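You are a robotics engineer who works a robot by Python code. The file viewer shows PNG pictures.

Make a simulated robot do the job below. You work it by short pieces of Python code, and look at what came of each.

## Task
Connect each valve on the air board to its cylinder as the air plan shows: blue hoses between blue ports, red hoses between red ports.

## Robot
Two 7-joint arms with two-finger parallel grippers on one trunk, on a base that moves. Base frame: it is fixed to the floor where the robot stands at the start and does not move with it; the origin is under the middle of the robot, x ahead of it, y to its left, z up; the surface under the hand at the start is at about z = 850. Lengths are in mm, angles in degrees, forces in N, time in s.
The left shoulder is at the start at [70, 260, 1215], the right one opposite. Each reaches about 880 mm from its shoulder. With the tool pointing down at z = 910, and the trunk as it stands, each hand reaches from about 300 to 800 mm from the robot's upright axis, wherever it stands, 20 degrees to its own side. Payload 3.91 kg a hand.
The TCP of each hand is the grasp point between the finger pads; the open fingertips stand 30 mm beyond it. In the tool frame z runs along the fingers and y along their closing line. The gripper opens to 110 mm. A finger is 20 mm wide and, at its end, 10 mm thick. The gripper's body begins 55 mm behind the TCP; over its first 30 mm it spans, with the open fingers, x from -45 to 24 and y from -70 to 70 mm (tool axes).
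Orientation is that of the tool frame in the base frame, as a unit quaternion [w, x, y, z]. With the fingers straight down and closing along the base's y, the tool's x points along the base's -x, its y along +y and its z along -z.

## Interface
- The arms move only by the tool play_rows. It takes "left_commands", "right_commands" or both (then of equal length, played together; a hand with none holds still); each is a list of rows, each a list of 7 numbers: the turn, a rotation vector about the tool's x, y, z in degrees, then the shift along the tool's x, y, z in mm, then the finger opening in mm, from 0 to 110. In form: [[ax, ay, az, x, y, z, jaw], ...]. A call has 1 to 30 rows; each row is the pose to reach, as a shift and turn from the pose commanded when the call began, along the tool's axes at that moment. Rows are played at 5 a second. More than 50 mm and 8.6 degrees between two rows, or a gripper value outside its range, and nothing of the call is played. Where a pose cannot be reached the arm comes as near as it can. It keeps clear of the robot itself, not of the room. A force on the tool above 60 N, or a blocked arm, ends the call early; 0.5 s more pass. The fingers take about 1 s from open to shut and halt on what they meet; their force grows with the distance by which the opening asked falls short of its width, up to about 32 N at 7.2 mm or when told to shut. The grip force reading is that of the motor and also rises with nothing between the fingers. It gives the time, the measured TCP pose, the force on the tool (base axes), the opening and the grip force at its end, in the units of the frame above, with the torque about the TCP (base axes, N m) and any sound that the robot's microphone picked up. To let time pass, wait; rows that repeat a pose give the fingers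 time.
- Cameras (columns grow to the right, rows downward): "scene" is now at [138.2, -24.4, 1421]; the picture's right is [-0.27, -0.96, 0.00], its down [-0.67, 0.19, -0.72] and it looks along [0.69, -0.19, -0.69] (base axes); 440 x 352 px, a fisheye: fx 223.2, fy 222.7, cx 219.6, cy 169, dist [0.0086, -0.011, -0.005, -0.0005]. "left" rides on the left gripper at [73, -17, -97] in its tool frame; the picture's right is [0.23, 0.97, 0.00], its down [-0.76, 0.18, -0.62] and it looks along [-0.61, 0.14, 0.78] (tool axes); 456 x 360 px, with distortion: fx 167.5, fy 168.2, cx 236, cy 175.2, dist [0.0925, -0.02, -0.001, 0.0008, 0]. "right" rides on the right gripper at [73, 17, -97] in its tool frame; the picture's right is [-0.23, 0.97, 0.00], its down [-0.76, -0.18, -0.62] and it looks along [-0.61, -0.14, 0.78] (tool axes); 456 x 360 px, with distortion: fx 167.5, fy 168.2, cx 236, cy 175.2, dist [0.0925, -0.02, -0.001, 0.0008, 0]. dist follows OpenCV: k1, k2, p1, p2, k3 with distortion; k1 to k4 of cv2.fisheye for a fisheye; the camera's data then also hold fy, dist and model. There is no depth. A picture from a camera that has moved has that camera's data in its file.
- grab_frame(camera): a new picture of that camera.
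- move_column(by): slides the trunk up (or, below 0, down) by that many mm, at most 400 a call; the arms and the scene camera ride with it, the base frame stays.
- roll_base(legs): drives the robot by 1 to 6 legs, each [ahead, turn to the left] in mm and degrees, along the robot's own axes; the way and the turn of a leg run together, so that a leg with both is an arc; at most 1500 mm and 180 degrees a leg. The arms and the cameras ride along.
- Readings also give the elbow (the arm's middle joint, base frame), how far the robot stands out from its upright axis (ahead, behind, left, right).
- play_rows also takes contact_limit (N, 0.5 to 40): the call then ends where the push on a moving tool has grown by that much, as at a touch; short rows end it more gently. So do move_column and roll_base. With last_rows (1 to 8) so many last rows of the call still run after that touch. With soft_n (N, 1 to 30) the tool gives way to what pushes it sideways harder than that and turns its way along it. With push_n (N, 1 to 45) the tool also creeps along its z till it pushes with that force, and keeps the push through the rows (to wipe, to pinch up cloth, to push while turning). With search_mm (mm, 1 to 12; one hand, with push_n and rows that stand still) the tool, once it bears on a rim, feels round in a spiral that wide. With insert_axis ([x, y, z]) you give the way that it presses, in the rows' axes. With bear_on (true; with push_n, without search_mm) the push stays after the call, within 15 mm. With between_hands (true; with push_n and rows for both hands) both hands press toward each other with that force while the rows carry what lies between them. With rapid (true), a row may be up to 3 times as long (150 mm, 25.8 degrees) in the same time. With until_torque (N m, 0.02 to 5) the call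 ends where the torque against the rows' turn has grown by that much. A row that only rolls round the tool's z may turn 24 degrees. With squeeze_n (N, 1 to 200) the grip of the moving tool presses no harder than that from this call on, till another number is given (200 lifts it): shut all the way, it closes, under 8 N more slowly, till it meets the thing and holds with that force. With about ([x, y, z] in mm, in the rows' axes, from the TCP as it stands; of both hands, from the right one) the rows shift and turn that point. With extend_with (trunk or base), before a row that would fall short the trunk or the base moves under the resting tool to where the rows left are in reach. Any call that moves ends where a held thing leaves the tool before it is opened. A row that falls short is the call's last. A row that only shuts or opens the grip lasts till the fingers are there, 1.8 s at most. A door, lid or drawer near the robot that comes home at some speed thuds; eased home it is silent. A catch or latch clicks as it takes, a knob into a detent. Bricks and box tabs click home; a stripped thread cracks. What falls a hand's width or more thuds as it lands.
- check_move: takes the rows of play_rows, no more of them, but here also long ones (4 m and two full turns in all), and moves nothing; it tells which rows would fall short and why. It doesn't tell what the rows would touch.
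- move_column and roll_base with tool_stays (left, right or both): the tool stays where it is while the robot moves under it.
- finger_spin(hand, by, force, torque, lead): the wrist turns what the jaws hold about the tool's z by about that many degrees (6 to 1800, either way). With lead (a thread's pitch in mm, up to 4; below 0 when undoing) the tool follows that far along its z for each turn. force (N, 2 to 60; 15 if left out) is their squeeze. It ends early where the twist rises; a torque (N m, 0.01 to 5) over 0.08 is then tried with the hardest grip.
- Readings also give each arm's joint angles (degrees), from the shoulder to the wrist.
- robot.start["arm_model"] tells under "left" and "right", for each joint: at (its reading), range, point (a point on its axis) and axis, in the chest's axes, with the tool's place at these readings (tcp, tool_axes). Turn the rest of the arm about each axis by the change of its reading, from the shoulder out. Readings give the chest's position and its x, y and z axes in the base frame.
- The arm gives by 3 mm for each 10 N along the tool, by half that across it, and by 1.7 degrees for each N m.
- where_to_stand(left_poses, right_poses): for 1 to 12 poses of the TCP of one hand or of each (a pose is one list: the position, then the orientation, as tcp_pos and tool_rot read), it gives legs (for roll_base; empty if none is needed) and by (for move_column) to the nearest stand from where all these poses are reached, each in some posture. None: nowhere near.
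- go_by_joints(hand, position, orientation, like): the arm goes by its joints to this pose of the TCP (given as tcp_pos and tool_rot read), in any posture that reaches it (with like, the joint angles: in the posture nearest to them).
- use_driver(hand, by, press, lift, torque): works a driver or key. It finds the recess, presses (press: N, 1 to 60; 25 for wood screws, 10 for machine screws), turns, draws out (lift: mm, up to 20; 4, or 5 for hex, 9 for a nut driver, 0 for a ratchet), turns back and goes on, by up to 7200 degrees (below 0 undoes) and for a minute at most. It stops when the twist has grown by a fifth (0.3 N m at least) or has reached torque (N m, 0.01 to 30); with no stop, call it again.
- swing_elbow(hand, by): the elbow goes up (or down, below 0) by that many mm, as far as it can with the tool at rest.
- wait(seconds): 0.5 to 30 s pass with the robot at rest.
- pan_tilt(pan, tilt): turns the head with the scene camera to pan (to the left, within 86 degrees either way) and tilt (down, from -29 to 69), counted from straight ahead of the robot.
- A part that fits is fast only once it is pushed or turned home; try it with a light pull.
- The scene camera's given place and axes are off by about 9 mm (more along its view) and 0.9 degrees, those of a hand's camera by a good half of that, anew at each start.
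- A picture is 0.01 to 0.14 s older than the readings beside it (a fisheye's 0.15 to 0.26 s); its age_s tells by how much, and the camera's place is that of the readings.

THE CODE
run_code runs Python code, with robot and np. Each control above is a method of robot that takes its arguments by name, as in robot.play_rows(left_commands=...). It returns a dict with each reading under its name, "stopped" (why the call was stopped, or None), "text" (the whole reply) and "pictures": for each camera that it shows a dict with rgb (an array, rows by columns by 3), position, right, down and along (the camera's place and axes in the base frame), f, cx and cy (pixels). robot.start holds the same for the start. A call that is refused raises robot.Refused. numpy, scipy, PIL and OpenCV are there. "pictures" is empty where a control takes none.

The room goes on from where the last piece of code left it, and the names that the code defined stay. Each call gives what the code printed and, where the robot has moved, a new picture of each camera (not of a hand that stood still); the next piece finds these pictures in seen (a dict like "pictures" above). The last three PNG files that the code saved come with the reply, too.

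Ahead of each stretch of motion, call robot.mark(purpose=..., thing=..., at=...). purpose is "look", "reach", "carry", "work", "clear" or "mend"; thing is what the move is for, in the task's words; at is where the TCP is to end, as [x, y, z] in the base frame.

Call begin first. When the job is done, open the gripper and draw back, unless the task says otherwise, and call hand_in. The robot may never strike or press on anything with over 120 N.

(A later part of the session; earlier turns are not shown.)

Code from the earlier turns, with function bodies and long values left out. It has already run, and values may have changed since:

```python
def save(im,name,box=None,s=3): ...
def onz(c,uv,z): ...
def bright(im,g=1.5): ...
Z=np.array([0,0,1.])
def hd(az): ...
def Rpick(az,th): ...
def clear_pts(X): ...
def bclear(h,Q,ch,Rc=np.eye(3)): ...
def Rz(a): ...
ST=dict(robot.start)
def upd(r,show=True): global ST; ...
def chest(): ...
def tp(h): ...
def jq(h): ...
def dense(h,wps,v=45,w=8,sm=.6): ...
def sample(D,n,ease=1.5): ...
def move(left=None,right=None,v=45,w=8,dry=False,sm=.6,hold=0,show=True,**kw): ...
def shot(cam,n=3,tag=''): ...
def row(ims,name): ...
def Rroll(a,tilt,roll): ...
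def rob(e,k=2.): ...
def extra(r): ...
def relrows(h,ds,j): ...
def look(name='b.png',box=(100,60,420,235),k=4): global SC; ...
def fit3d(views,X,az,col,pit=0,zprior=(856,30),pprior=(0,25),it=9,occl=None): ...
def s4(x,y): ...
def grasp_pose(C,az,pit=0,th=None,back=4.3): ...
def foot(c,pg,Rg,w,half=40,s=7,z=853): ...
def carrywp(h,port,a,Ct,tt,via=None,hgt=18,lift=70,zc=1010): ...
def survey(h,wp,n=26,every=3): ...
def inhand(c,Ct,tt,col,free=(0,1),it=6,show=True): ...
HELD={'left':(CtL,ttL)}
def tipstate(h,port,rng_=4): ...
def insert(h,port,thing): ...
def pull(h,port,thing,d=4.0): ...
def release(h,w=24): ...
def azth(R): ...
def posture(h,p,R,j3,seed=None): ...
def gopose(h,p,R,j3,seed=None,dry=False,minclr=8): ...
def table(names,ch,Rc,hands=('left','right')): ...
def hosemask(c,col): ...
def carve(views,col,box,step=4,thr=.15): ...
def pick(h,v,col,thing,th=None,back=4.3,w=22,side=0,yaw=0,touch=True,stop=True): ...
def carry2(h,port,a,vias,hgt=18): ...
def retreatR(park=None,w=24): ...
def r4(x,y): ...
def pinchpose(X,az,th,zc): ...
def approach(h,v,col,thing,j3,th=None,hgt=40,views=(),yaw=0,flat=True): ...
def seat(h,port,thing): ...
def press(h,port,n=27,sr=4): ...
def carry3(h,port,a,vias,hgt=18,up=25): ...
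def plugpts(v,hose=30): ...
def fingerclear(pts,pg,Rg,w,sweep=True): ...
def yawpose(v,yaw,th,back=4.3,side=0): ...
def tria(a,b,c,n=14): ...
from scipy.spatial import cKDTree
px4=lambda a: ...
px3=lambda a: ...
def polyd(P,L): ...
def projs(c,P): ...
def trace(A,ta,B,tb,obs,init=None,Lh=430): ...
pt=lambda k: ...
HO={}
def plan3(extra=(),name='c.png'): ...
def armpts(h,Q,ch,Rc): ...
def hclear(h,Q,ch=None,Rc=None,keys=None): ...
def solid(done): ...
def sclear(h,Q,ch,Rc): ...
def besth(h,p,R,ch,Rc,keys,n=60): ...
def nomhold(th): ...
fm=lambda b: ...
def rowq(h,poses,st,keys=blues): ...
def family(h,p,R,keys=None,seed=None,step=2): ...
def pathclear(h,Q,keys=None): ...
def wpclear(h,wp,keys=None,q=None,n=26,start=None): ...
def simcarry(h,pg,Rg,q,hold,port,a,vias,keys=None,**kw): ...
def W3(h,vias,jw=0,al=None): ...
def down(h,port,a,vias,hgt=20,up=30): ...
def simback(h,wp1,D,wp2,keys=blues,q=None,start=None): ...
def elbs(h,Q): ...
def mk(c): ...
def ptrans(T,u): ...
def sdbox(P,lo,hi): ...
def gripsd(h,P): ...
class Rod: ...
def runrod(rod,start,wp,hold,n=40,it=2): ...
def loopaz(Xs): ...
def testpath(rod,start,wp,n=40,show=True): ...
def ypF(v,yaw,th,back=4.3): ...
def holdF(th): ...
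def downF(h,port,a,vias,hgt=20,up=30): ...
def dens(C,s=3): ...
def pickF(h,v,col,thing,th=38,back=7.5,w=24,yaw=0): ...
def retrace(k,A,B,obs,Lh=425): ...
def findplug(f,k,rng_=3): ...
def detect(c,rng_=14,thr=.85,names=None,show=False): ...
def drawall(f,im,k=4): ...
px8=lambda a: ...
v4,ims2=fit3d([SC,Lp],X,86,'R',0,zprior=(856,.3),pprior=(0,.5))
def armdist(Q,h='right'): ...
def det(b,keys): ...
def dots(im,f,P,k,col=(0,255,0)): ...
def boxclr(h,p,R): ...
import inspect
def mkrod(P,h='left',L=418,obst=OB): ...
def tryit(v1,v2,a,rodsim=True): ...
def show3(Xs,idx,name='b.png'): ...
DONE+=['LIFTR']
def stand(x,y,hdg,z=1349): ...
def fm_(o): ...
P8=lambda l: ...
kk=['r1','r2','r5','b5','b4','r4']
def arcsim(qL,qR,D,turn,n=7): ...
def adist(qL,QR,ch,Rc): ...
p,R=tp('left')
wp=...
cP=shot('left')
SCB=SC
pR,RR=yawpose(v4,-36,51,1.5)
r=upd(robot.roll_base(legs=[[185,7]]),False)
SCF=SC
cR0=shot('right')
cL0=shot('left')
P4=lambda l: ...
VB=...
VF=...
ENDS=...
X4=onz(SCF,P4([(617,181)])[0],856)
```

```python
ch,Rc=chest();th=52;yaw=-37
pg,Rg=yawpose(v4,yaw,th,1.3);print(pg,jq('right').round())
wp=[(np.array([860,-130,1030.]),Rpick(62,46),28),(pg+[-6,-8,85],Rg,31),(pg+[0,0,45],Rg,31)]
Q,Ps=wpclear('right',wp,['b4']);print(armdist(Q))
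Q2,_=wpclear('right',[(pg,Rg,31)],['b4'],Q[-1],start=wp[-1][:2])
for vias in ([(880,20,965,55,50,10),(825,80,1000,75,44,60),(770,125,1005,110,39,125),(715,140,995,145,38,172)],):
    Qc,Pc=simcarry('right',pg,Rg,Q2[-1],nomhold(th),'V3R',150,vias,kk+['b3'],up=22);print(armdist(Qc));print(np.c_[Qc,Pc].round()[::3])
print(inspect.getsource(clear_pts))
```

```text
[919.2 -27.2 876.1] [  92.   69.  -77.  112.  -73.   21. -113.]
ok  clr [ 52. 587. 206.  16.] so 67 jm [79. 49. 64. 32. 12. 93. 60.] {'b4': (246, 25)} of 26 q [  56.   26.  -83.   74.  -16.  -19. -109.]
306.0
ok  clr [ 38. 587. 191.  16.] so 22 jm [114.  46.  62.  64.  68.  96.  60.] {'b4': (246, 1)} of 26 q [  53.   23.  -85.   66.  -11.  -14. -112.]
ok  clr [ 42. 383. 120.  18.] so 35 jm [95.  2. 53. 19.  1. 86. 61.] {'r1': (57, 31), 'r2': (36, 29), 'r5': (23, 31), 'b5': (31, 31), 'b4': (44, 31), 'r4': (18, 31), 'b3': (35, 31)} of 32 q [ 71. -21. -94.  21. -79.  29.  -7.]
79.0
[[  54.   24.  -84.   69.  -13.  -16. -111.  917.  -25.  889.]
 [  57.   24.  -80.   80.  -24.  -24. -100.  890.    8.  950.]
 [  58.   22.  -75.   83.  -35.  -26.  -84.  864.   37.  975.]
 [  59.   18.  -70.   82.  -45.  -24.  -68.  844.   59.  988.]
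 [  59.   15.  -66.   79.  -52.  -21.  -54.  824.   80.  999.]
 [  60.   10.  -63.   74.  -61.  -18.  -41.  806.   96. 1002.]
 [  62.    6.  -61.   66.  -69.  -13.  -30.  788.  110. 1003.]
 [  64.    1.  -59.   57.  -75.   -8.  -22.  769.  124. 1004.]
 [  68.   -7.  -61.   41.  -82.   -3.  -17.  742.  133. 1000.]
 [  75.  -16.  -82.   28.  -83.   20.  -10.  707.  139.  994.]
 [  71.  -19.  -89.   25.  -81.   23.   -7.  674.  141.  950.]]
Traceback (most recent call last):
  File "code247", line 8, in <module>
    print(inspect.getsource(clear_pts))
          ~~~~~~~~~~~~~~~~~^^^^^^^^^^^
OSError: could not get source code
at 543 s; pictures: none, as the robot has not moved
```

```python
pa=pg+[-2,-2,48]
for j3 in (-125,-135,-142):
    qa=gopose('right',pa,Rg,j3,seed=[72,15,-134,68,10,-15,-73],dry=True)
    Q2,_=wpclear('right',[(pg,Rg,31)],['b4'],qa,start=(pa,Rg))
    vias=[(880,20,965,55,50,10),(825,80,1000,75,44,60),(770,120,1000,108,39,122),(715,135,992,140,38,170)]
    Qc,Pc=simcarry('right',pg,Rg,Q2[-1],nomhold(th),'V3R',148,vias,kk+['b3'],up=20);print(armdist(Qc))
print(np.c_[Qc,Pc].round()[::3])
ch,Rc=chest();Qi=np.linspace(jq('right'),qa,15);print(bclear('right',Qi,ch,Rc)[0].round())
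```

```text
goto right [  77.   22. -126.   76.    3.  -17.  -80.] elb [ 720. -354. 1247.] minclr [114. 589. 220. 121.  10.] path [[830.0, -240.0, 1132.0], [881.0, -152.0, 1044.0], [910.0, -80.0, 965.0]]
ok  clr [ 90. 587. 205.  16.] so 22 jm [93. 41. 20. 64. 77. 98. 91.] {'b4': (246, 0)} of 26 q [  71.   18. -127.   66.    7.  -14.  -81.]
ok  clr [ 97. 386. 140.  18.] so 35 jm [89. 11. 21. 42. 20. 81. 91.] {'r1': (59, 31), 'r2': (37, 30), 'r5': (21, 31), 'b5': (29, 31), 'b4': (42, 31), 'r4': (17, 31), 'b3': (35, 31)} of 32 q [  74.  -12. -105.   44.  -62.   34.   15.]
83.0
goto right [  80.   19. -134.   76.    7.  -18.  -74.] elb [ 726. -338. 1264.] minclr [124. 589. 218. 121.  13.] path [[829.0, -236.0, 1128.0], [879.0, -149.0, 1036.0], [907.0, -79.0, 958.0]]
ok  clr [ 98. 587. 203.  16.] so 22 jm [90. 39. 12. 64. 73. 97. 97.] {'b4': (246, 0)} of 26 q [  74.   16. -135.   66.   11.  -14.  -75.]
ok  clr [103. 386. 144.  18.] so 35 jm [85. 11. 12. 46. 28. 78. 98.] {'r1': (59, 31), 'r2': (37, 30), 'r5': (21, 31), 'b5': (29, 31), 'b4': (42, 31), 'r4': (17, 31), 'b3': (35, 31)} of 32 q [  76.  -12. -111.   48.  -55.   37.   22.]
86.0
goto right [  83.   16. -143.   76.   12.  -18.  -68.] elb [ 730. -320. 1279.] minclr [131. 589. 214. 121.  17.] path [[828.0, -232.0, 1123.0], [875.0, -144.0, 1027.0], [905.0, -79.0, 950.0]]
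ok  clr [106. 587. 201.  16.] so 22 jm [ 87.  36.   4.  64.  70.  97. 104.] {'b4': (246, 0)} of 26 q [  76.   13. -143.   66.   14.  -15.  -68.]
ok  clr [110. 386. 147.  18.] so 35 jm [ 81.  12.   4.  50.  36.  75. 104.] {'r1': (59, 31), 'r2': (37, 30), 'r5': (21, 31), 'b5': (29, 31), 'b4': (42, 31), 'r4': (17, 31), 'b3': (35, 31)} of 32 q [  78.  -11. -117.   52.  -47.   40.   28.]
90.0
[[  78.   14. -143.   69.   13.  -16.  -68.  917.  -25.  889.]
 [  86.   14. -139.   81.    6.  -19.  -61.  890.    8.  949.]
 [  89.   14. -133.   85.   -3.  -17.  -48.  865.   37.  975.]
 [  89.   13. -128.   85.   -9.  -11.  -34.  844.   59.  988.]
 [  88.   12. -123.   84.  -14.   -6.  -21.  824.   80.  999.]
 [  88.   10. -119.   81.  -21.    2.   -9.  806.   94. 1000.]
 [  86.    8. -116.   77.  -27.   11.    2.  787.  108. 1000.]
 [  85.    5. -113.   72.  -32.   19.   12.  767.  120.  999.]
 [  85.   -0. -112.   65.  -39.   29.   20.  741.  128.  996.]
 [  84.   -6. -113.   59.  -46.   38.   27.  708.  135.  991.]
 [  80.  -10. -115.   54.  -47.   40.   29.  674.  140.  950.]]
[[162. 850. 316. 410.  94.]
 [161. 830. 311. 406.  77.]
 [159. 805. 305. 382.  63.]
 [158. 781. 298. 357.  51.]
 [156. 758. 292. 332.  41.]
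 [153. 737. 285. 306.  34.]
 [151. 718. 278. 281.  28.]
 [148. 700. 271. 256.  24.]
 [146. 684. 263. 232.  21.]
 [144. 670. 255. 209.  19.]
 [141. 656. 247. 188.  17.]
 [139. 639. 239. 168.  17.]
 [136. 622. 231. 150.  17.]
 [133. 606. 222. 135.  17.]
 [131. 589. 214. 121.  18.]]
at 543 s; pictures: none, as the robot has not moved
```

```python
pa=pg+[-20,-20,58]
qa=gopose('right',pa,Rg,-136,seed=[80,19,-134,76,7,-18,-74],dry=True)
Qi=np.linspace(jq('right'),qa,15);cl=bclear('right',Qi,ch,Rc)[0];print(cl[:,4].round())
if cl[:,4].min()>25:
    robot.mark(purpose='reach',thing='plug of the last red hose',at=list(pg))
    gopose('right',pa,Rg,-136,seed=qa)
    cA=shot('right');print(detect(cA,3))
    look('b.png',(100,60,420,235),4)
    X0=v4[:3];o=fit3d([cA],X0,87,'R',zprior=(856,1),pprior=(0,3));v=o[0]
    pg,Rg=yawpose(v,yaw,th,1.3);row(o[1]+[foot(cA,pg,Rg,32)],'a.png')
```

```text
goto right [  82.   23. -135.   83.    8.  -21.  -76.] elb [ 726. -362. 1276.] minclr [130. 608. 227. 131.  27.] path [[825.0, -238.0, 1130.0], [868.0, -152.0, 1044.0], [892.0, -88.0, 970.0]]
[94. 78. 66. 55. 46. 39. 34. 30. 28. 27. 27. 28. 30. 32. 35.]
goto right [  82.   23. -135.   83.    8.  -21.  -76.] elb [ 726. -362. 1276.] minclr [130. 608. 227. 131.  27.] path [[825.0, -238.0, 1130.0], [868.0, -152.0, 1044.0], [892.0, -88.0, 970.0]]
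right [898.8 -47.1 934.9] q [  80.   24. -131.   83.    6.  -21.  -79.] elb [722.5, -369.5, 1269.6] F [0.2, -0.2, 0.0] t 545.3 None None
{}
plug [930.4 -12.7 855.9  87.1  -0.6] sd [0.2 0.4 0.8 0.8 2.2] fit [0.061]
at 545 s; pictures: scene, right, b.png, a.png
```

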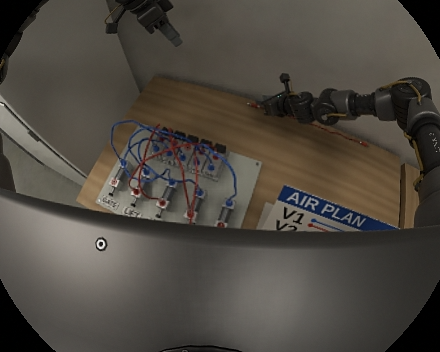

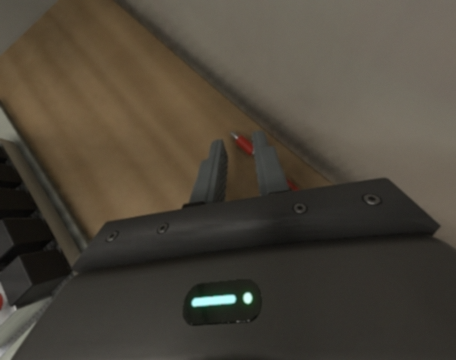

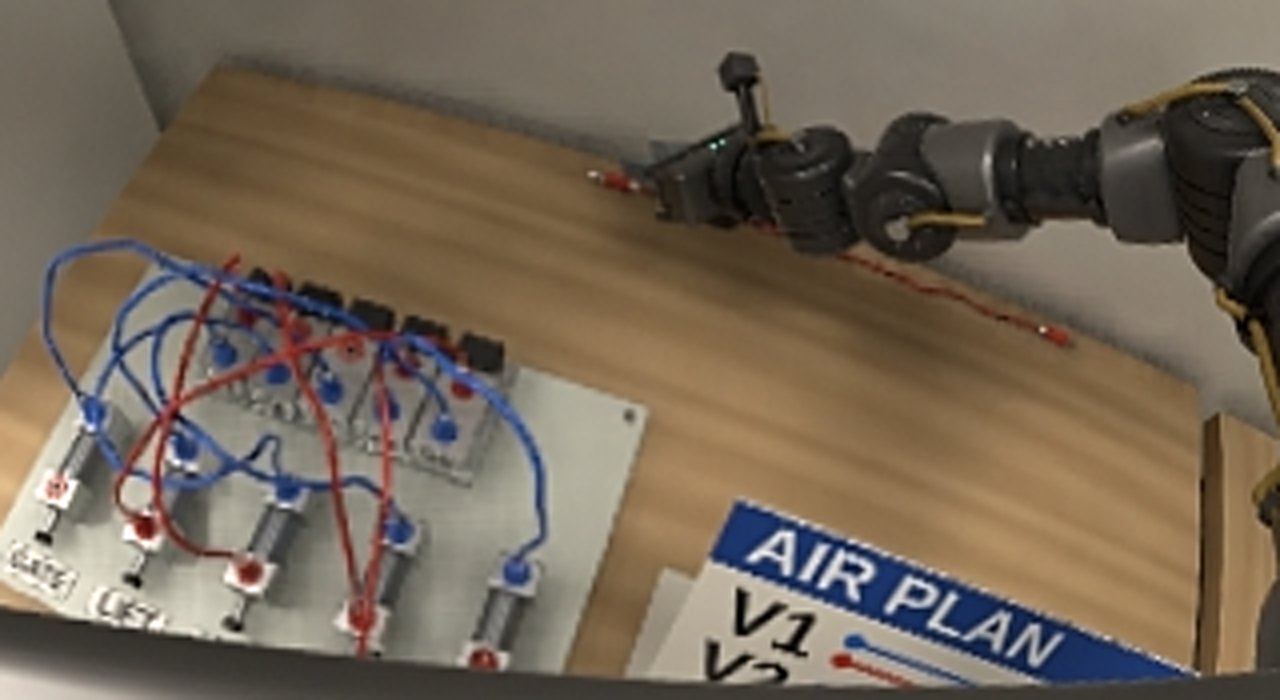

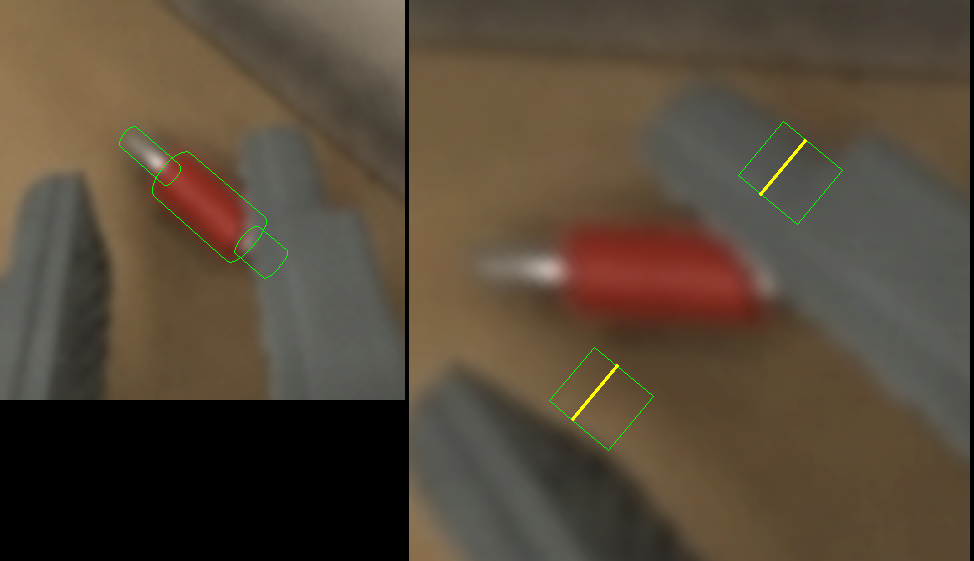

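```python
v=np.array([930.5,-12.6,856,87,0.])
c2=pick('right',v,'R','plug of the last red hose',th=52,back=1.3,w=30,yaw=-37);print(jq('right').round(),ST['right_elbow'],ST['right_gripper_width'])
look('b.png',(100,60,420,235),4)
```

```text
before descent, off by [-1.  -0.1 -0.4]
down, off by [ 2.2 -0.2  1.3] touch
right jaw 10.8 31.4 F [-1.2, -0.9, 1.7] None
depth off nominal -1.3
in hand: along 7.2 side -0.5 fit 0.12
held [-1.2 -0.5 32.3] alpha 37.8 finger corner to sleeve end 7.1
[  69.   20. -121.   66.    5.  -13.  -86.] [706.4, -341.6, 1199.0] 10.8
at 549 s; pictures: scene, right, a.png, b.png
```

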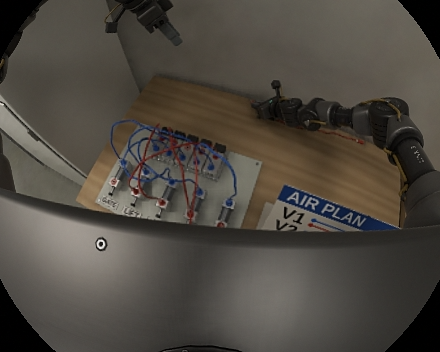

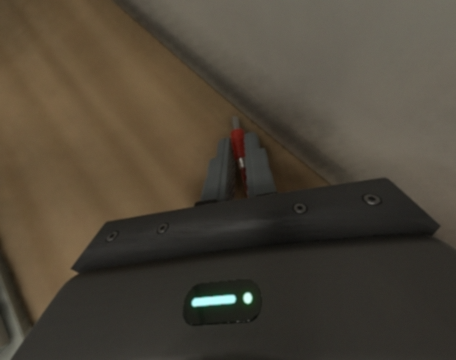

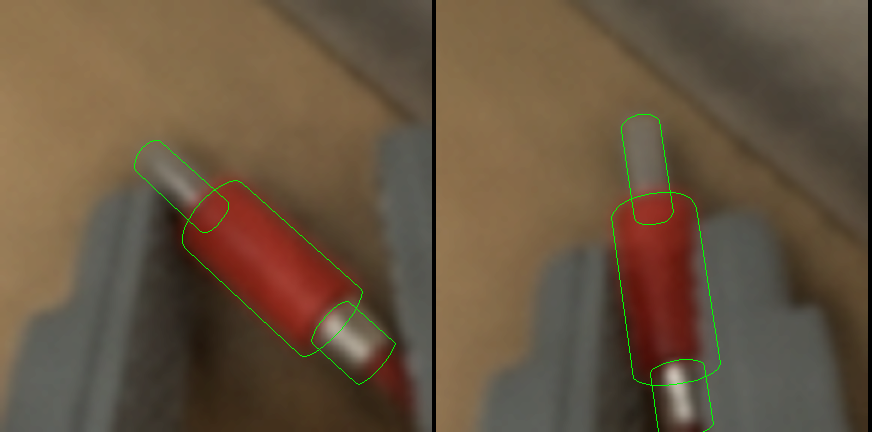

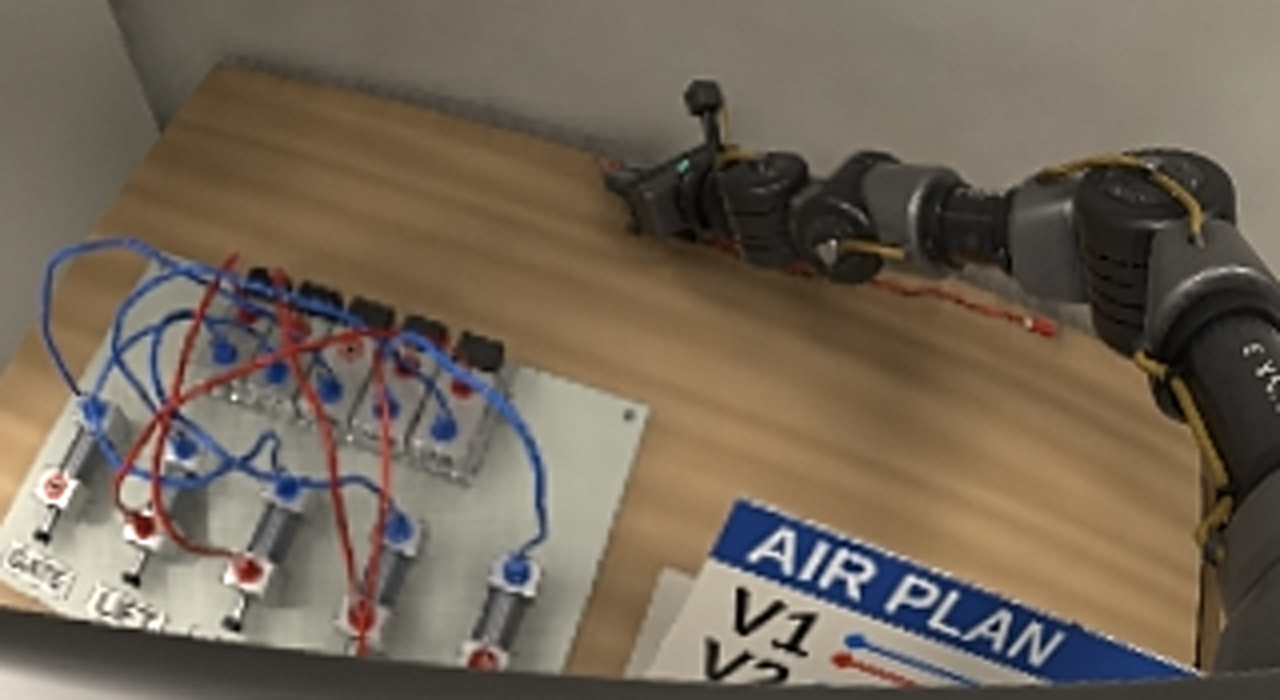

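```python
O=np.vstack(list(HO.values()));OB=[(cKDTree(O),O)]
p,R=tp('right');Ct,tt=HELD['right'];B=p+R@Ct-20*(R@tt)
A0=onz(SC,P4([(1028,322)])[0],856);print(A0,B,np.linalg.norm(A0-B))
def dragsim(wp,n=44):
    C=np.linspace(A0,B,60);ta=(B-A0)/np.linalg.norm(B-A0);rd=Rod(C,ta,150,.8,418,'right',OB);rd.gj=.02
    Ps,Rs,_=sample(dense('right',wp),n,ease=.1);Xs=[];gd=[]
    for a,b in zip(Ps,Rs):
        Bn=a+b@Ct-20*(b@tt);up=-(b@tt)[2];A=rd.X[0];d=Bn-A;d[2]=0;h_=Bn[2]-856
        dirn=rd.X[4]-A;dirn[2]=0;dirn/=np.linalg.norm(dirn);Lm=np.sqrt(max((412-62*max(up,0)**1.5)**2-h_**2,1))
        ex=np.linalg.norm(d)-Lm
        if ex>0: rd.X[0]=A+dirn*ex;rd.X[1:-1]+=np.linspace(1,0,len(rd.X))[1:-1,None]*dirn*ex
        rd.ta=dirn;rd.u0=np.cross(rd.ta,Z);Xs.append(rd.step(a,b,HELD['right'],2).copy());gd.append(rd.gd)
    Xs=np.array(Xs);print('az',loopaz(Xs)[::4].round(),'gd',np.round(gd)[::4],'end',Xs[-1,0].round(),np.degrees(np.arctan2(-rd.ta[1],-rd.ta[0])).round());return Xs
vias=[(880,15,965,56,50,10),(828,75,1000,76,44,60),(772,118,1000,108,39,122),(716,135,992,140,38,170)]
wp=carry3('right','V3R',148,vias,hgt=20,up=20)
Q,Ps=wpclear('right',wp+[(wp[-1][0]-[0,0,34],wp[-1][1],0)],kk+['b3'],n=32);print(armdist(Q))
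move(right=wp,dry=True)
Xs=dragsim(wp+[(wp[-1][0]-[0,0,34],wp[-1][1],0)]);print(Xs[-1][::-2].round())
```

```text
[ 916.2 -454.7  856. ] [923.9 -23.8 856.7] 431.00194690816807
ok  clr [ 91. 386. 139.  16.] so 36 jm [91. 11. 26. 42. 16. 84. 87.] {'r1': (59, 31), 'r2': (37, 29), 'r5': (22, 31), 'b5': (29, 31), 'b4': (42, 31), 'r4': (17, 31), 'b3': (35, 31)} of 32 q [  73.  -12. -101.   44.  -66.   31.   12.]
83.0
pred right 20 rows ok True minclr [ 94. 386. 148.  94.  17.] q [ 76. -10. -96.  50. -68.  28.  16.] elb [ 685. -146. 1253.] jmarg [91. 13. 26. 48. 16. 87. 87.]
every row is in reach
az [-117. -119. -121. -108. -110. -102. -104. -104.  -96.  -91.  -80.] gd [28. 33. 33. 28. 23. 20. 19. 16. 14. 11.  4.] end [ 806. -147.  856.] -50.0
[[ 656.  151.  935.]
 [ 653.  131.  976.]
 [ 651.   88.  992.]
 [ 658.   43.  984.]
 [ 674.    5.  963.]
 [ 695.  -26.  936.]
 [ 719.  -55.  908.]
 [ 746.  -83.  883.]
 [ 775. -114.  864.]
 [ 806. -147.  856.]]
at 549 s; pictures: scene
```

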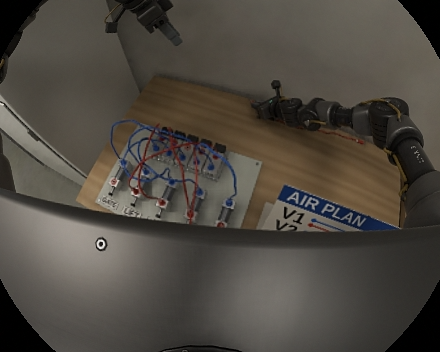

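```python
robot.mark(purpose='carry',thing='last red hose to V3',at=list(wp[-1][0]))
move(right=wp,v=35)
e,im,c=tipstate('right','V3R');row([im],'a.png')
look('b.png',(100,60,420,235),4)
```

```text
right [675.  141.1 973.6] err [ 1.7  1.7 -0.7] [ 0.3  0.4 -0.1] q [ 75. -10. -96.  48. -69.  28.  14.] elb [ 681. -142. 1250.] clr [105. 384. 146. 204. 136.] F [-0.3, -0.1, 1.0] w 10.8 32.5
t 554.1 stopped None chest z 1347.9 {"right joints allow a turn about the tool's z of": [170.0, -240.0]}
tip-port [ 0.6  1.  20.4] tilt [-0.01, 0.01] marks ['V3R', 'V2R']
at 555 s; pictures: scene, right, a.png, b.png
```

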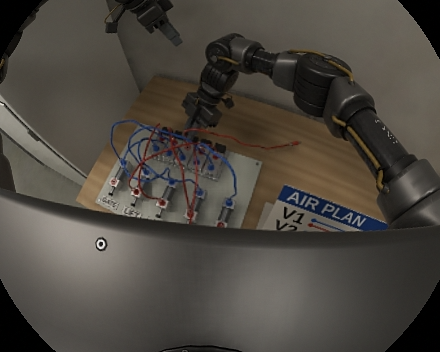

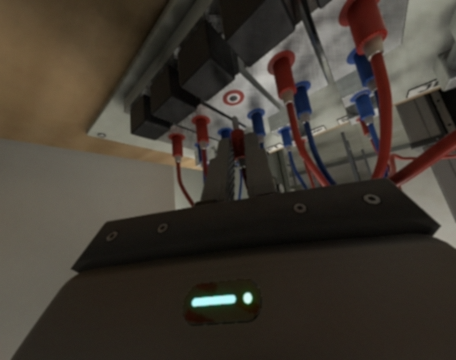

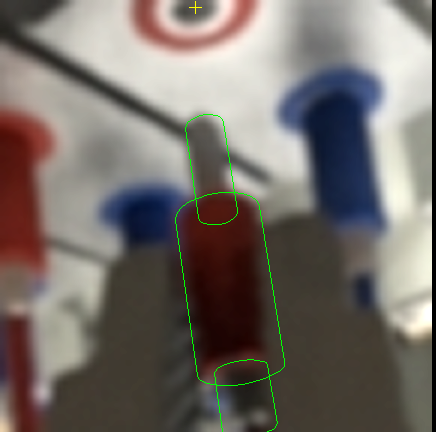

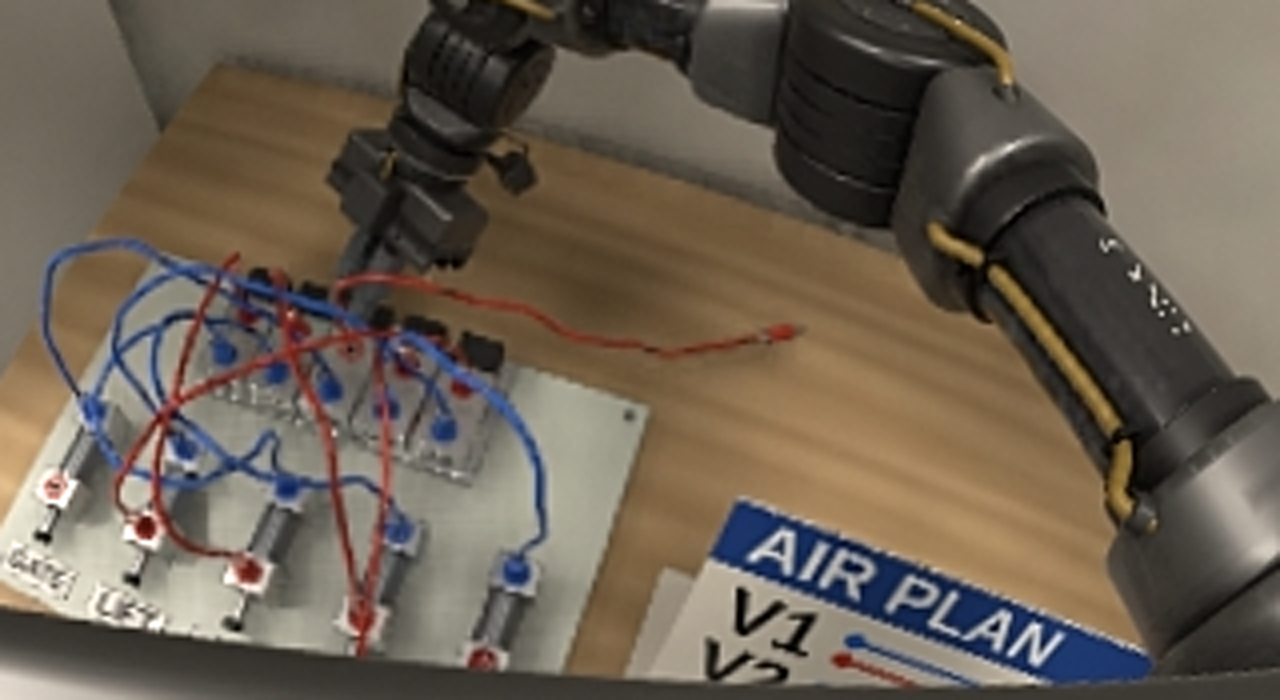

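```python
ok=seat('right','V3R','last red hose');print(ok)
look('b.png',(100,60,420,235),4)
```

```text
tip-port [ 0.8  0.9 20.6] tilt [-0.0, 0.01] marks ['V3R', 'V2R']
tip-port [-1.  -0.7  3.8] tilt [-0.01, 0.01] marks ['V3R', 'V2R', 'V5R']
{'left_mean force': [0.02, 0.01, -0.03], 'right_mean force': [-0.7, 0.53, 6.99], 'the right tool went since the first touch': [2.5, 0.6, -4.1]} | None 574.7 [-1.3, 3.2, 7.5] 10.8
tip-port [  1.1  -0.5 -11.4] tilt [-0.03, -0.02] marks ['V4R', 'V5R']
NOT SEATED
False
at 575 s; pictures: scene, right, a.png, b.png
```

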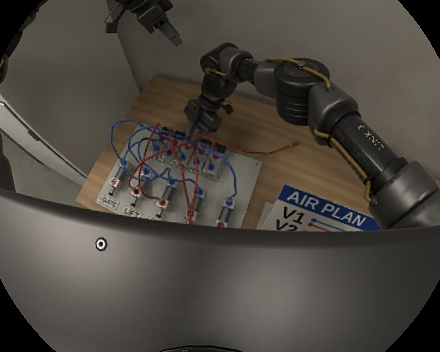

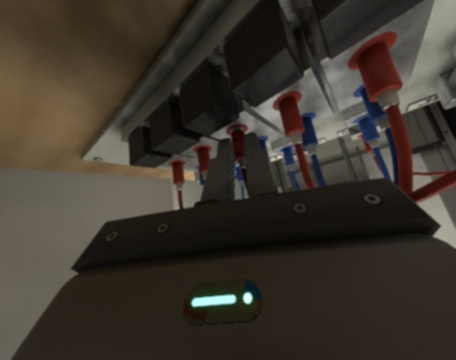

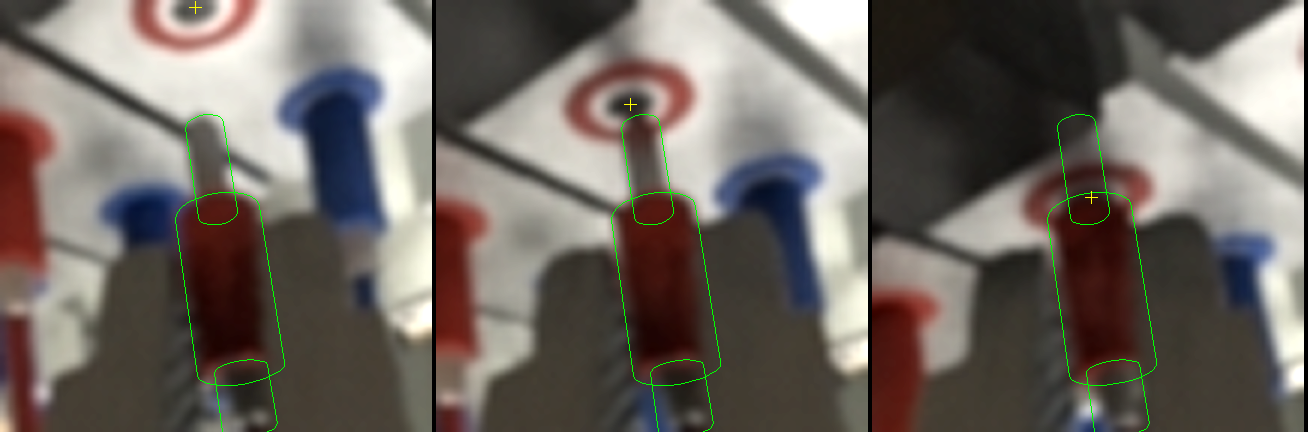

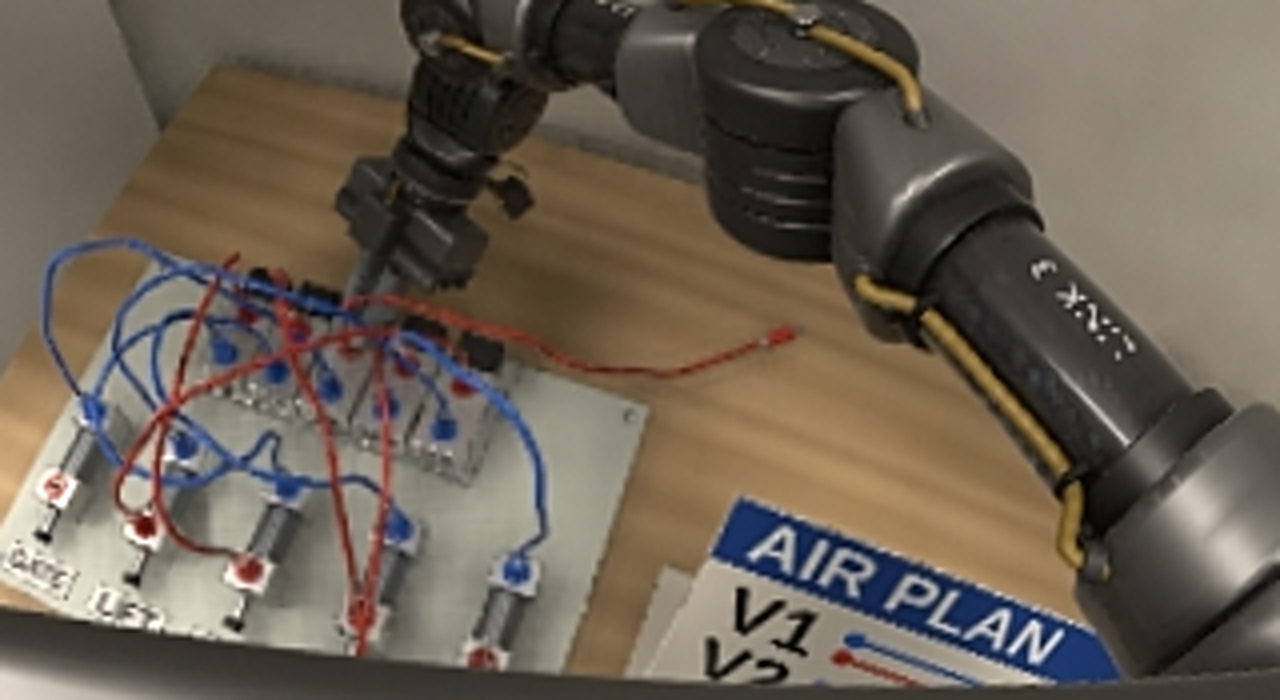

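```python
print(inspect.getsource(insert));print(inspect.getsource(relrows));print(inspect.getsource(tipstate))
print(ST['right_wrist_force'],jq('right').round(),tp('right')[0])
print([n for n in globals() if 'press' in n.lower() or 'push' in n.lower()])
```

```text
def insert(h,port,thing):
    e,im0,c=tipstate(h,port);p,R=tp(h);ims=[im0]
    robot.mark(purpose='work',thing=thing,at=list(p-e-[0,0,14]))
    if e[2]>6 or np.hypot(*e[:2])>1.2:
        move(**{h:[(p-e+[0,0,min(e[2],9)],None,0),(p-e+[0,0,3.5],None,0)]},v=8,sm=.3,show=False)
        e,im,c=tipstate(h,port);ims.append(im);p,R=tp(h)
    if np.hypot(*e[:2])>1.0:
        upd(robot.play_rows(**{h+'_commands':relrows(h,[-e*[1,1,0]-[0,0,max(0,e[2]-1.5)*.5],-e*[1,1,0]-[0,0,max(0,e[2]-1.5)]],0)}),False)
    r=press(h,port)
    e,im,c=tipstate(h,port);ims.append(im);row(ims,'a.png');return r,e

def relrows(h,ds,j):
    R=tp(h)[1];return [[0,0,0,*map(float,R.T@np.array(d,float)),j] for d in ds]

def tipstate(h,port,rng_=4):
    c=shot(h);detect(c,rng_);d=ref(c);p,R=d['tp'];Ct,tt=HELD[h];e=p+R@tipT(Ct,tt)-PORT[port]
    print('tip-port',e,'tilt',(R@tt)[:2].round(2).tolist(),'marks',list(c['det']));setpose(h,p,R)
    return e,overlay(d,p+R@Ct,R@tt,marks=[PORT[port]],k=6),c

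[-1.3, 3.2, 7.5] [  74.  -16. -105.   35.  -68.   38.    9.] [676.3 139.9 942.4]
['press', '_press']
at 575 s; pictures: none, as the robot has not moved
```

```python
robot.mark(purpose='work',thing='last red hose into V3, press home',at=list(tp('right')[0]-[0,0,3]))
R=tp('right')[1]
r=upd(robot.play_rows(right_commands=relrows('right',[(-.3,.5,0)]*7,0),push_n=24,insert_axis=[float(a) for a in R.T@-Z]),False)
print(extra(r),r['stopped'],r['time_s'],r['right_wrist_force'],r['right_gripper_width'])
e,im,c=tipstate('right','V3R');row([im],'a.png')
```

```text
{'left_mean force': [-0.03, 0.01, 0.0], 'right_mean force': [-0.67, 1.05, 19.93], 'heard': 'snap'} None 576.4 [-0.2, 0.3, 25.2] 10.8
tip-port [  0.9  -0.3 -14.4] tilt [-0.04, -0.01] marks ['V4R', 'V5R']
at 576 s; pictures: scene, right, a.png
```

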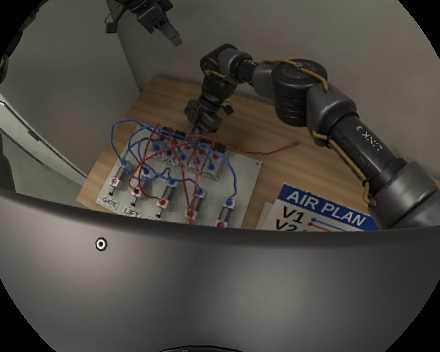

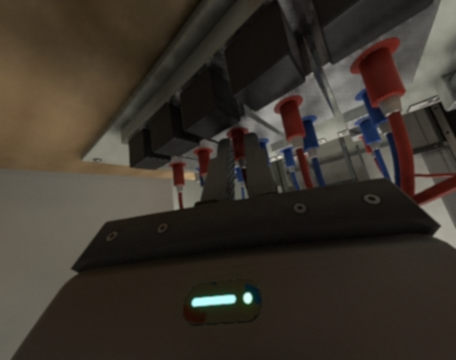

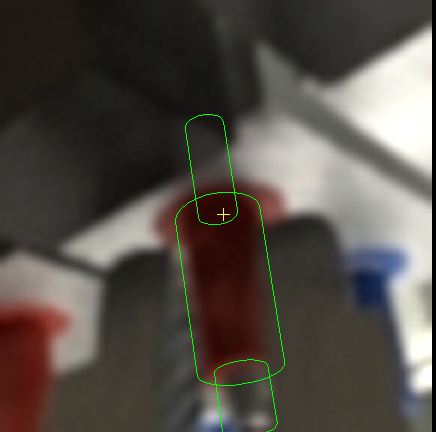

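```python
r=upd(robot.wait(seconds=.5),False);F=r['right_mean force'] if 'right_mean force' in r else r['right_wrist_force'];print(F)
d_=max(F[2],0)*.22+2.2;print(d_)
r,e2,im=pull('right','V3R','last red hose in V3',d=d_);row([im],'a.png')
```

```text
[-0.85, 0.26, 25.27]
7.7594
pull [-2.14, 2.75, 4.94] [-1.1, 3.6, 5.1] None None
tip-port [  0.4  -0.4 -15.1] tilt [-0.03, -0.02] marks ['V5R']
at 578 s; pictures: scene, a.png
```

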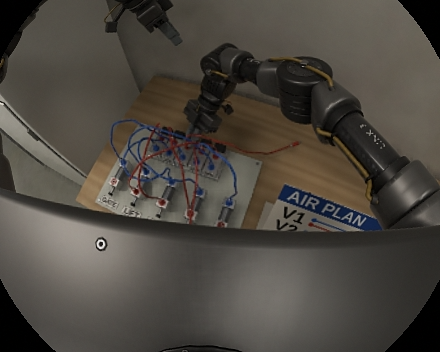

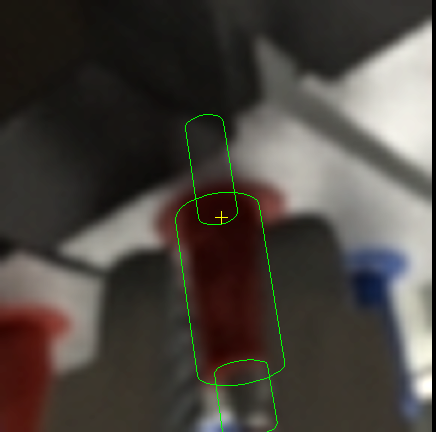

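```python
r,e2,im=pull('right','V3R','last red hose in V3',d=4.2);row([im],'a.png')
look('b.png',(100,60,420,235),4)
```

```text
pull [-2.1, 3.3, -5.01] [-2.3, 3.3, -5.9] None None
tip-port [  1.1  -0.2 -14.3] tilt [-0.03, -0.02] marks ['V4R', 'V5R']
at 579 s; pictures: scene, a.png, b.png
```

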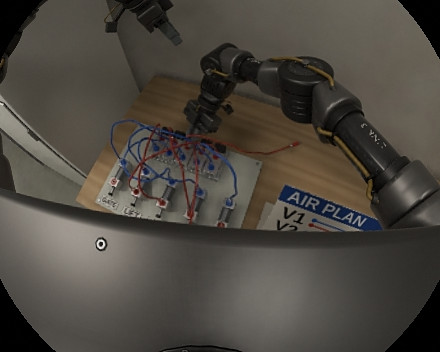

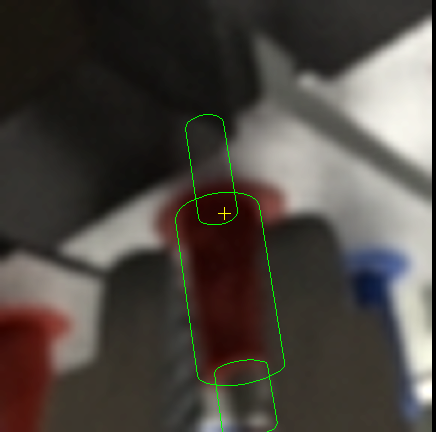

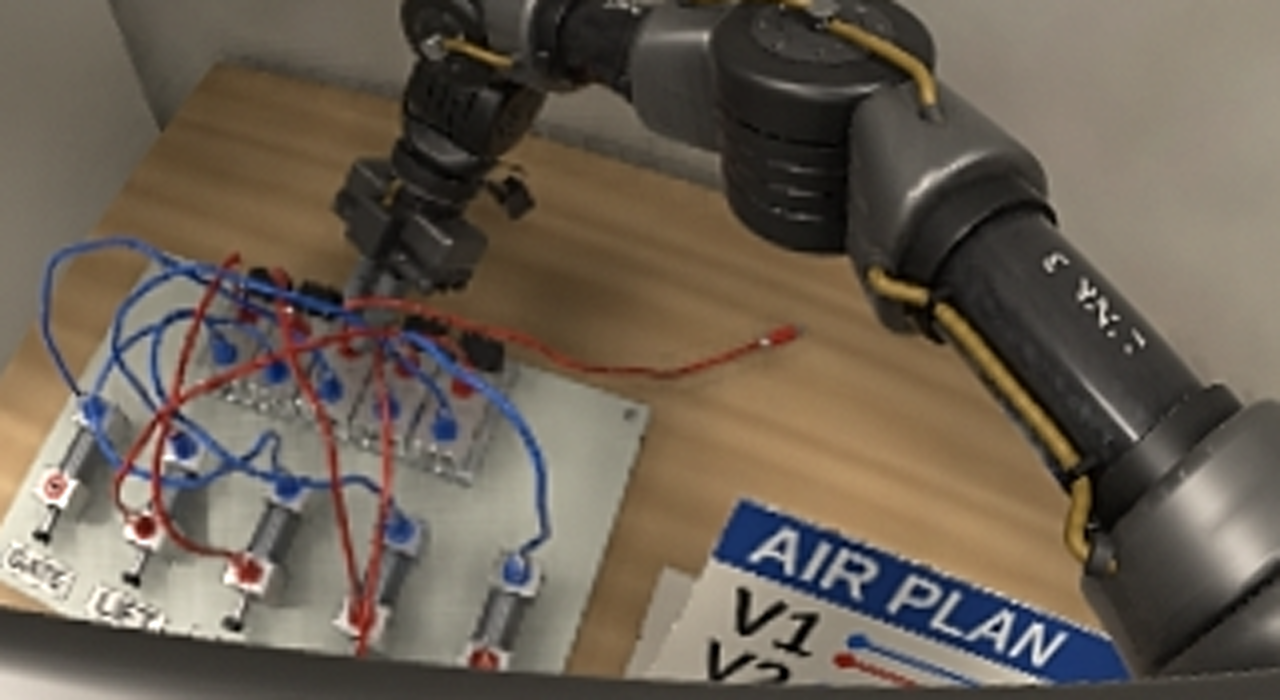

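```python
DONE+=['V3R'];SOL=cKDTree(solid(DONE))
X0=onz(SC,P4([(783,335)])[0],856);Xa=onz(SC,P4([(735,353)])[0],854);azt=np.degrees(np.arctan2(*(X0-Xa)[1::-1]));print(X0,Xa,azt)
o=fit3d([SC],X0,azt,'R',zprior=(856,1),pprior=(0,3));vt=o[0];row(o[1],'a.png')
L3=P4([(350,303),(380,300),(420,310),(470,332),(520,345),(570,365),(620,372),(670,375),(720,360),(760,343)])
Bt=vt[:3]-20*hd(vt[3])
HO['r3']=trace(pt('V3R'),Z,Bt,-hd(vt[3]),[(SC,L3)],init=np.array([(660,125,985),(665,60,975),(690,0,925),(720,-55,875),(760,-110,856)],float),Lh=420);print(HO['r3'][::7].round())
ch,Rc=chest()
for yaw in (-10,0,10):
    print(' Lpick',yaw,fm_(besth('left',*ypF(vt,yaw,37,8),ch,Rc,['b4','r5','b5','r3'])))
```

```text
[ 809.  -194.8  856. ] [ 777.4 -154.6  854. ] -51.811826615810794
plug [ 807.1 -192.6  855.8  -51.7    0.1] sd [0.8 0.5 0.9 2.1 2.5] fit [0.055]
len 421 top [664. 126. 978.] err [np.float64(0.3)]
[[ 656.  151.  935.]
 [ 660.  143.  969.]
 [ 666.  116.  977.]
 [ 671.   74.  961.]
 [ 678.   34.  940.]
 [ 688.   -2.  918.]
 [ 700.  -40.  898.]
 [ 716.  -79.  880.]
 [ 739. -116.  867.]
 [ 769. -149.  858.]]
 Lpick -10 (8, [11, 18, 21, 1], [57, -15, -87, 45, -38, -13, 58], [157, 365, 103, 83, 107], 38)
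 Lpick 0 (9, [4, 10, 14, 1], [57, -14, -89, 51, -35, -22, 68], [149, 361, 102, 79, 119], 37)
 Lpick 10 (8, [7, 23, 24, 1], [59, -15, -98, 54, -31, -27, 85], [136, 364, 106, 73, 131], 37)
at 579 s; pictures: a.png
```

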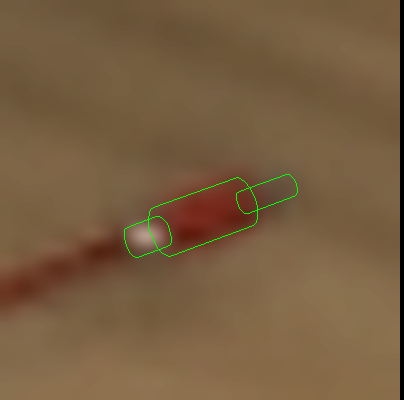

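```python
x,y,h0=ST['robot x, y, heading'];B0=np.array([x,y,0])
def turned(t): return B0+Rz(t)@(ch-B0),Rz(t)@Rc
for t in (0,-5,-8,-11):
    c_,R_=turned(t);print('turn',t)
    for yaw in (-10,0,10):
        print(' Lpick',yaw,fm_(besth('left',*ypF(vt,yaw,37,8),c_,R_,['b4','r5','b5','r2','b3'])))
```

```text
turn 0
 Lpick -10 (7, [26, 41, 37, 46, 64], [62, -16, -100, 47, -33, -7, 70], [158, 364, 112, 92, 107], 38)
 Lpick 0 (8, [24, 42, 37, 48, 63], [63, -15, -104, 52, -30, -15, 83], [148, 362, 113, 91, 119], 37)
 Lpick 10 (6, [23, 49, 46, 53, 73], [64, -17, -108, 55, -29, -23, 96], [134, 367, 113, 79, 131], 37)
turn -5
 Lpick -10 (15, [42, 48, 27, 54, 49], [63, -8, -99, 56, -33, -12, 74], [174, 349, 129, 102, 107], 37)
 Lpick 0 (15, [36, 47, 26, 53, 49], [63, -8, -101, 60, -31, -21, 85], [163, 350, 128, 88, 119], 37)
 Lpick 10 (14, [30, 45, 29, 51, 54], [63, -9, -103, 62, -30, -29, 95], [148, 358, 125, 88, 131], 37)
turn -8
 Lpick -10 (19, [57, 64, 38, 71, 55], [65, -4, -103, 62, -30, -13, 80], [177, 341, 142, 106, 107], 38)
 Lpick 0 (19, [45, 53, 26, 59, 46], [63, -4, -101, 65, -30, -23, 86], [170, 342, 138, 100, 119], 37)
 Lpick 10 (18, [37, 49, 26, 55, 49], [63, -5, -101, 66, -31, -32, 96], [154, 351, 134, 87, 131], 37)
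turn -11
 Lpick -10 (24, [63, 67, 36, 74, 51], [64, 1, -101, 66, -30, -16, 80], [177, 332, 151, 103, 107], 37)
 Lpick 0 (23, [52, 58, 29, 66, 45], [63, 0, -100, 69, -30, -26, 88], [172, 335, 147, 99, 119], 38)
 Lpick 10 (22, [46, 55, 29, 62, 49], [63, -1, -101, 70, -31, -34, 98], [154, 345, 143, 86, 131], 37)
at 579 s; pictures: none, as the robot has not moved
```

```python
p,R=tp('right');a_,al=azth(R);print(p,a_,al)
PRn=(np.array([777,-315,1190.]),Rpick(85,33))
wpR=[(p-R[:,2]*40,R,24),(np.array([722,95,1020.]),Rroll(138,35,165),24),(np.array([770,-110,1125.]),Rroll(105,33,90),24),(*PRn,24)]
Q,Ps=wpclear('right',wpR,['r2','r5','r4','b4','b5','r3']);print(armdist(Q));print(hclear('right',Q,keys=['r3'])['r3'].round())
move(right=wpR,dry=True)
arcsim(jq('left'),Q[-1],0,-7)
```

```text
[675.9 140.5 939.7] 150.92502522350446 38.47927168971929
ok  clr [102. 388. 140.  68.] so 62 jm [67.  9. 42. 30. 16. 77. 60.] {'r2': (45, 0), 'r5': (36, 0), 'r4': (22, 0), 'b4': (55, 0), 'b5': (44, 0), 'r3': (5, 0)} of 26 q [ 103.   70.  -92.  113.  -67.   23. -112.]
83.0
[  6.  11.  29.  50.  69.  88. 108. 128. 149. 170. 191. 210. 227. 239. 249. 259. 267. 275. 282. 289. 297. 305. 314. 324. 334. 339.]
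pred right 20 rows ok True minclr [103. 390. 141. 186.  68.] q [ 102.   70.  -91.  113.  -67.   23. -112.] elb [ 582. -617. 1380.] jmarg [68. 10. 43. 30. 15. 78. 60.]
every row is in reach
  L sign,cab,wall,hose | R sign,cab,wall [358.  62. 122. 206. 174. 849.  92.] end [234. -73.   0.] L tcp [ 793.  130. 1246.] elbL [ 580.  407. 1443.] R tcp [ 743. -379. 1190.]
at 579 s; pictures: scene
```

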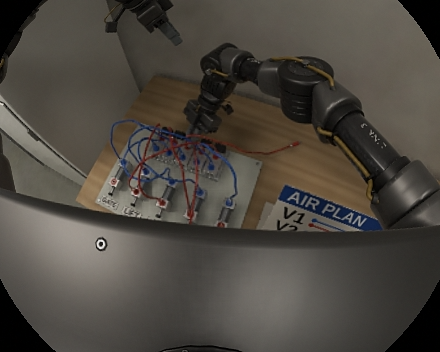

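```python
robot.mark(purpose='clear',thing='last red hose in V3',at=list(PRn[0]))
release('right',24)
p,R=tp('right');wpR[0]=(p-R[:,2]*40,R,24)
r=move(right=wpR,v=45)
if not r['stopped']:
    robot.mark(purpose='reach',thing='free plug of the red hose from V3',at=list(ypF(vt,0,37,8)[0]))
    r=upd(robot.roll_base(legs=[[0,-7]]),False);print(r['stopped'],r['robot x, y, heading'],r['left_tcp_pos'],r['left_elbow'],r['right_tcp_pos'],r['chest position'])
look('b.png',(100,60,420,235),4)
```

```text
open 23.7 [0.5, -0.3, -0.4]
right [ 775.4 -316.1 1187.7] err [-1.6 -1.1 -2.3] [ 0.2  0.  -0.2] q [ 103.   70.  -93.  113.  -66.   23. -112.] elb [ 581. -618. 1384.] clr [176. 850. 318. 418.  93.] F [-0.8, -0.9, 0.2] w 23.7 0.0
t 584.0 stopped None chest z 1349.5 {"right joints allow a turn about the tool's z of": [280.0, -60.0]}
None [237.5, -76.4, 5.1] [793.3, 129.5, 1245.8] [580.3, 410.5, 1441.5] [743.6, -380.4, 1188.3] [236.4, -73.3, 1349.5]
at 586 s; pictures: scene, right, left, b.png
```

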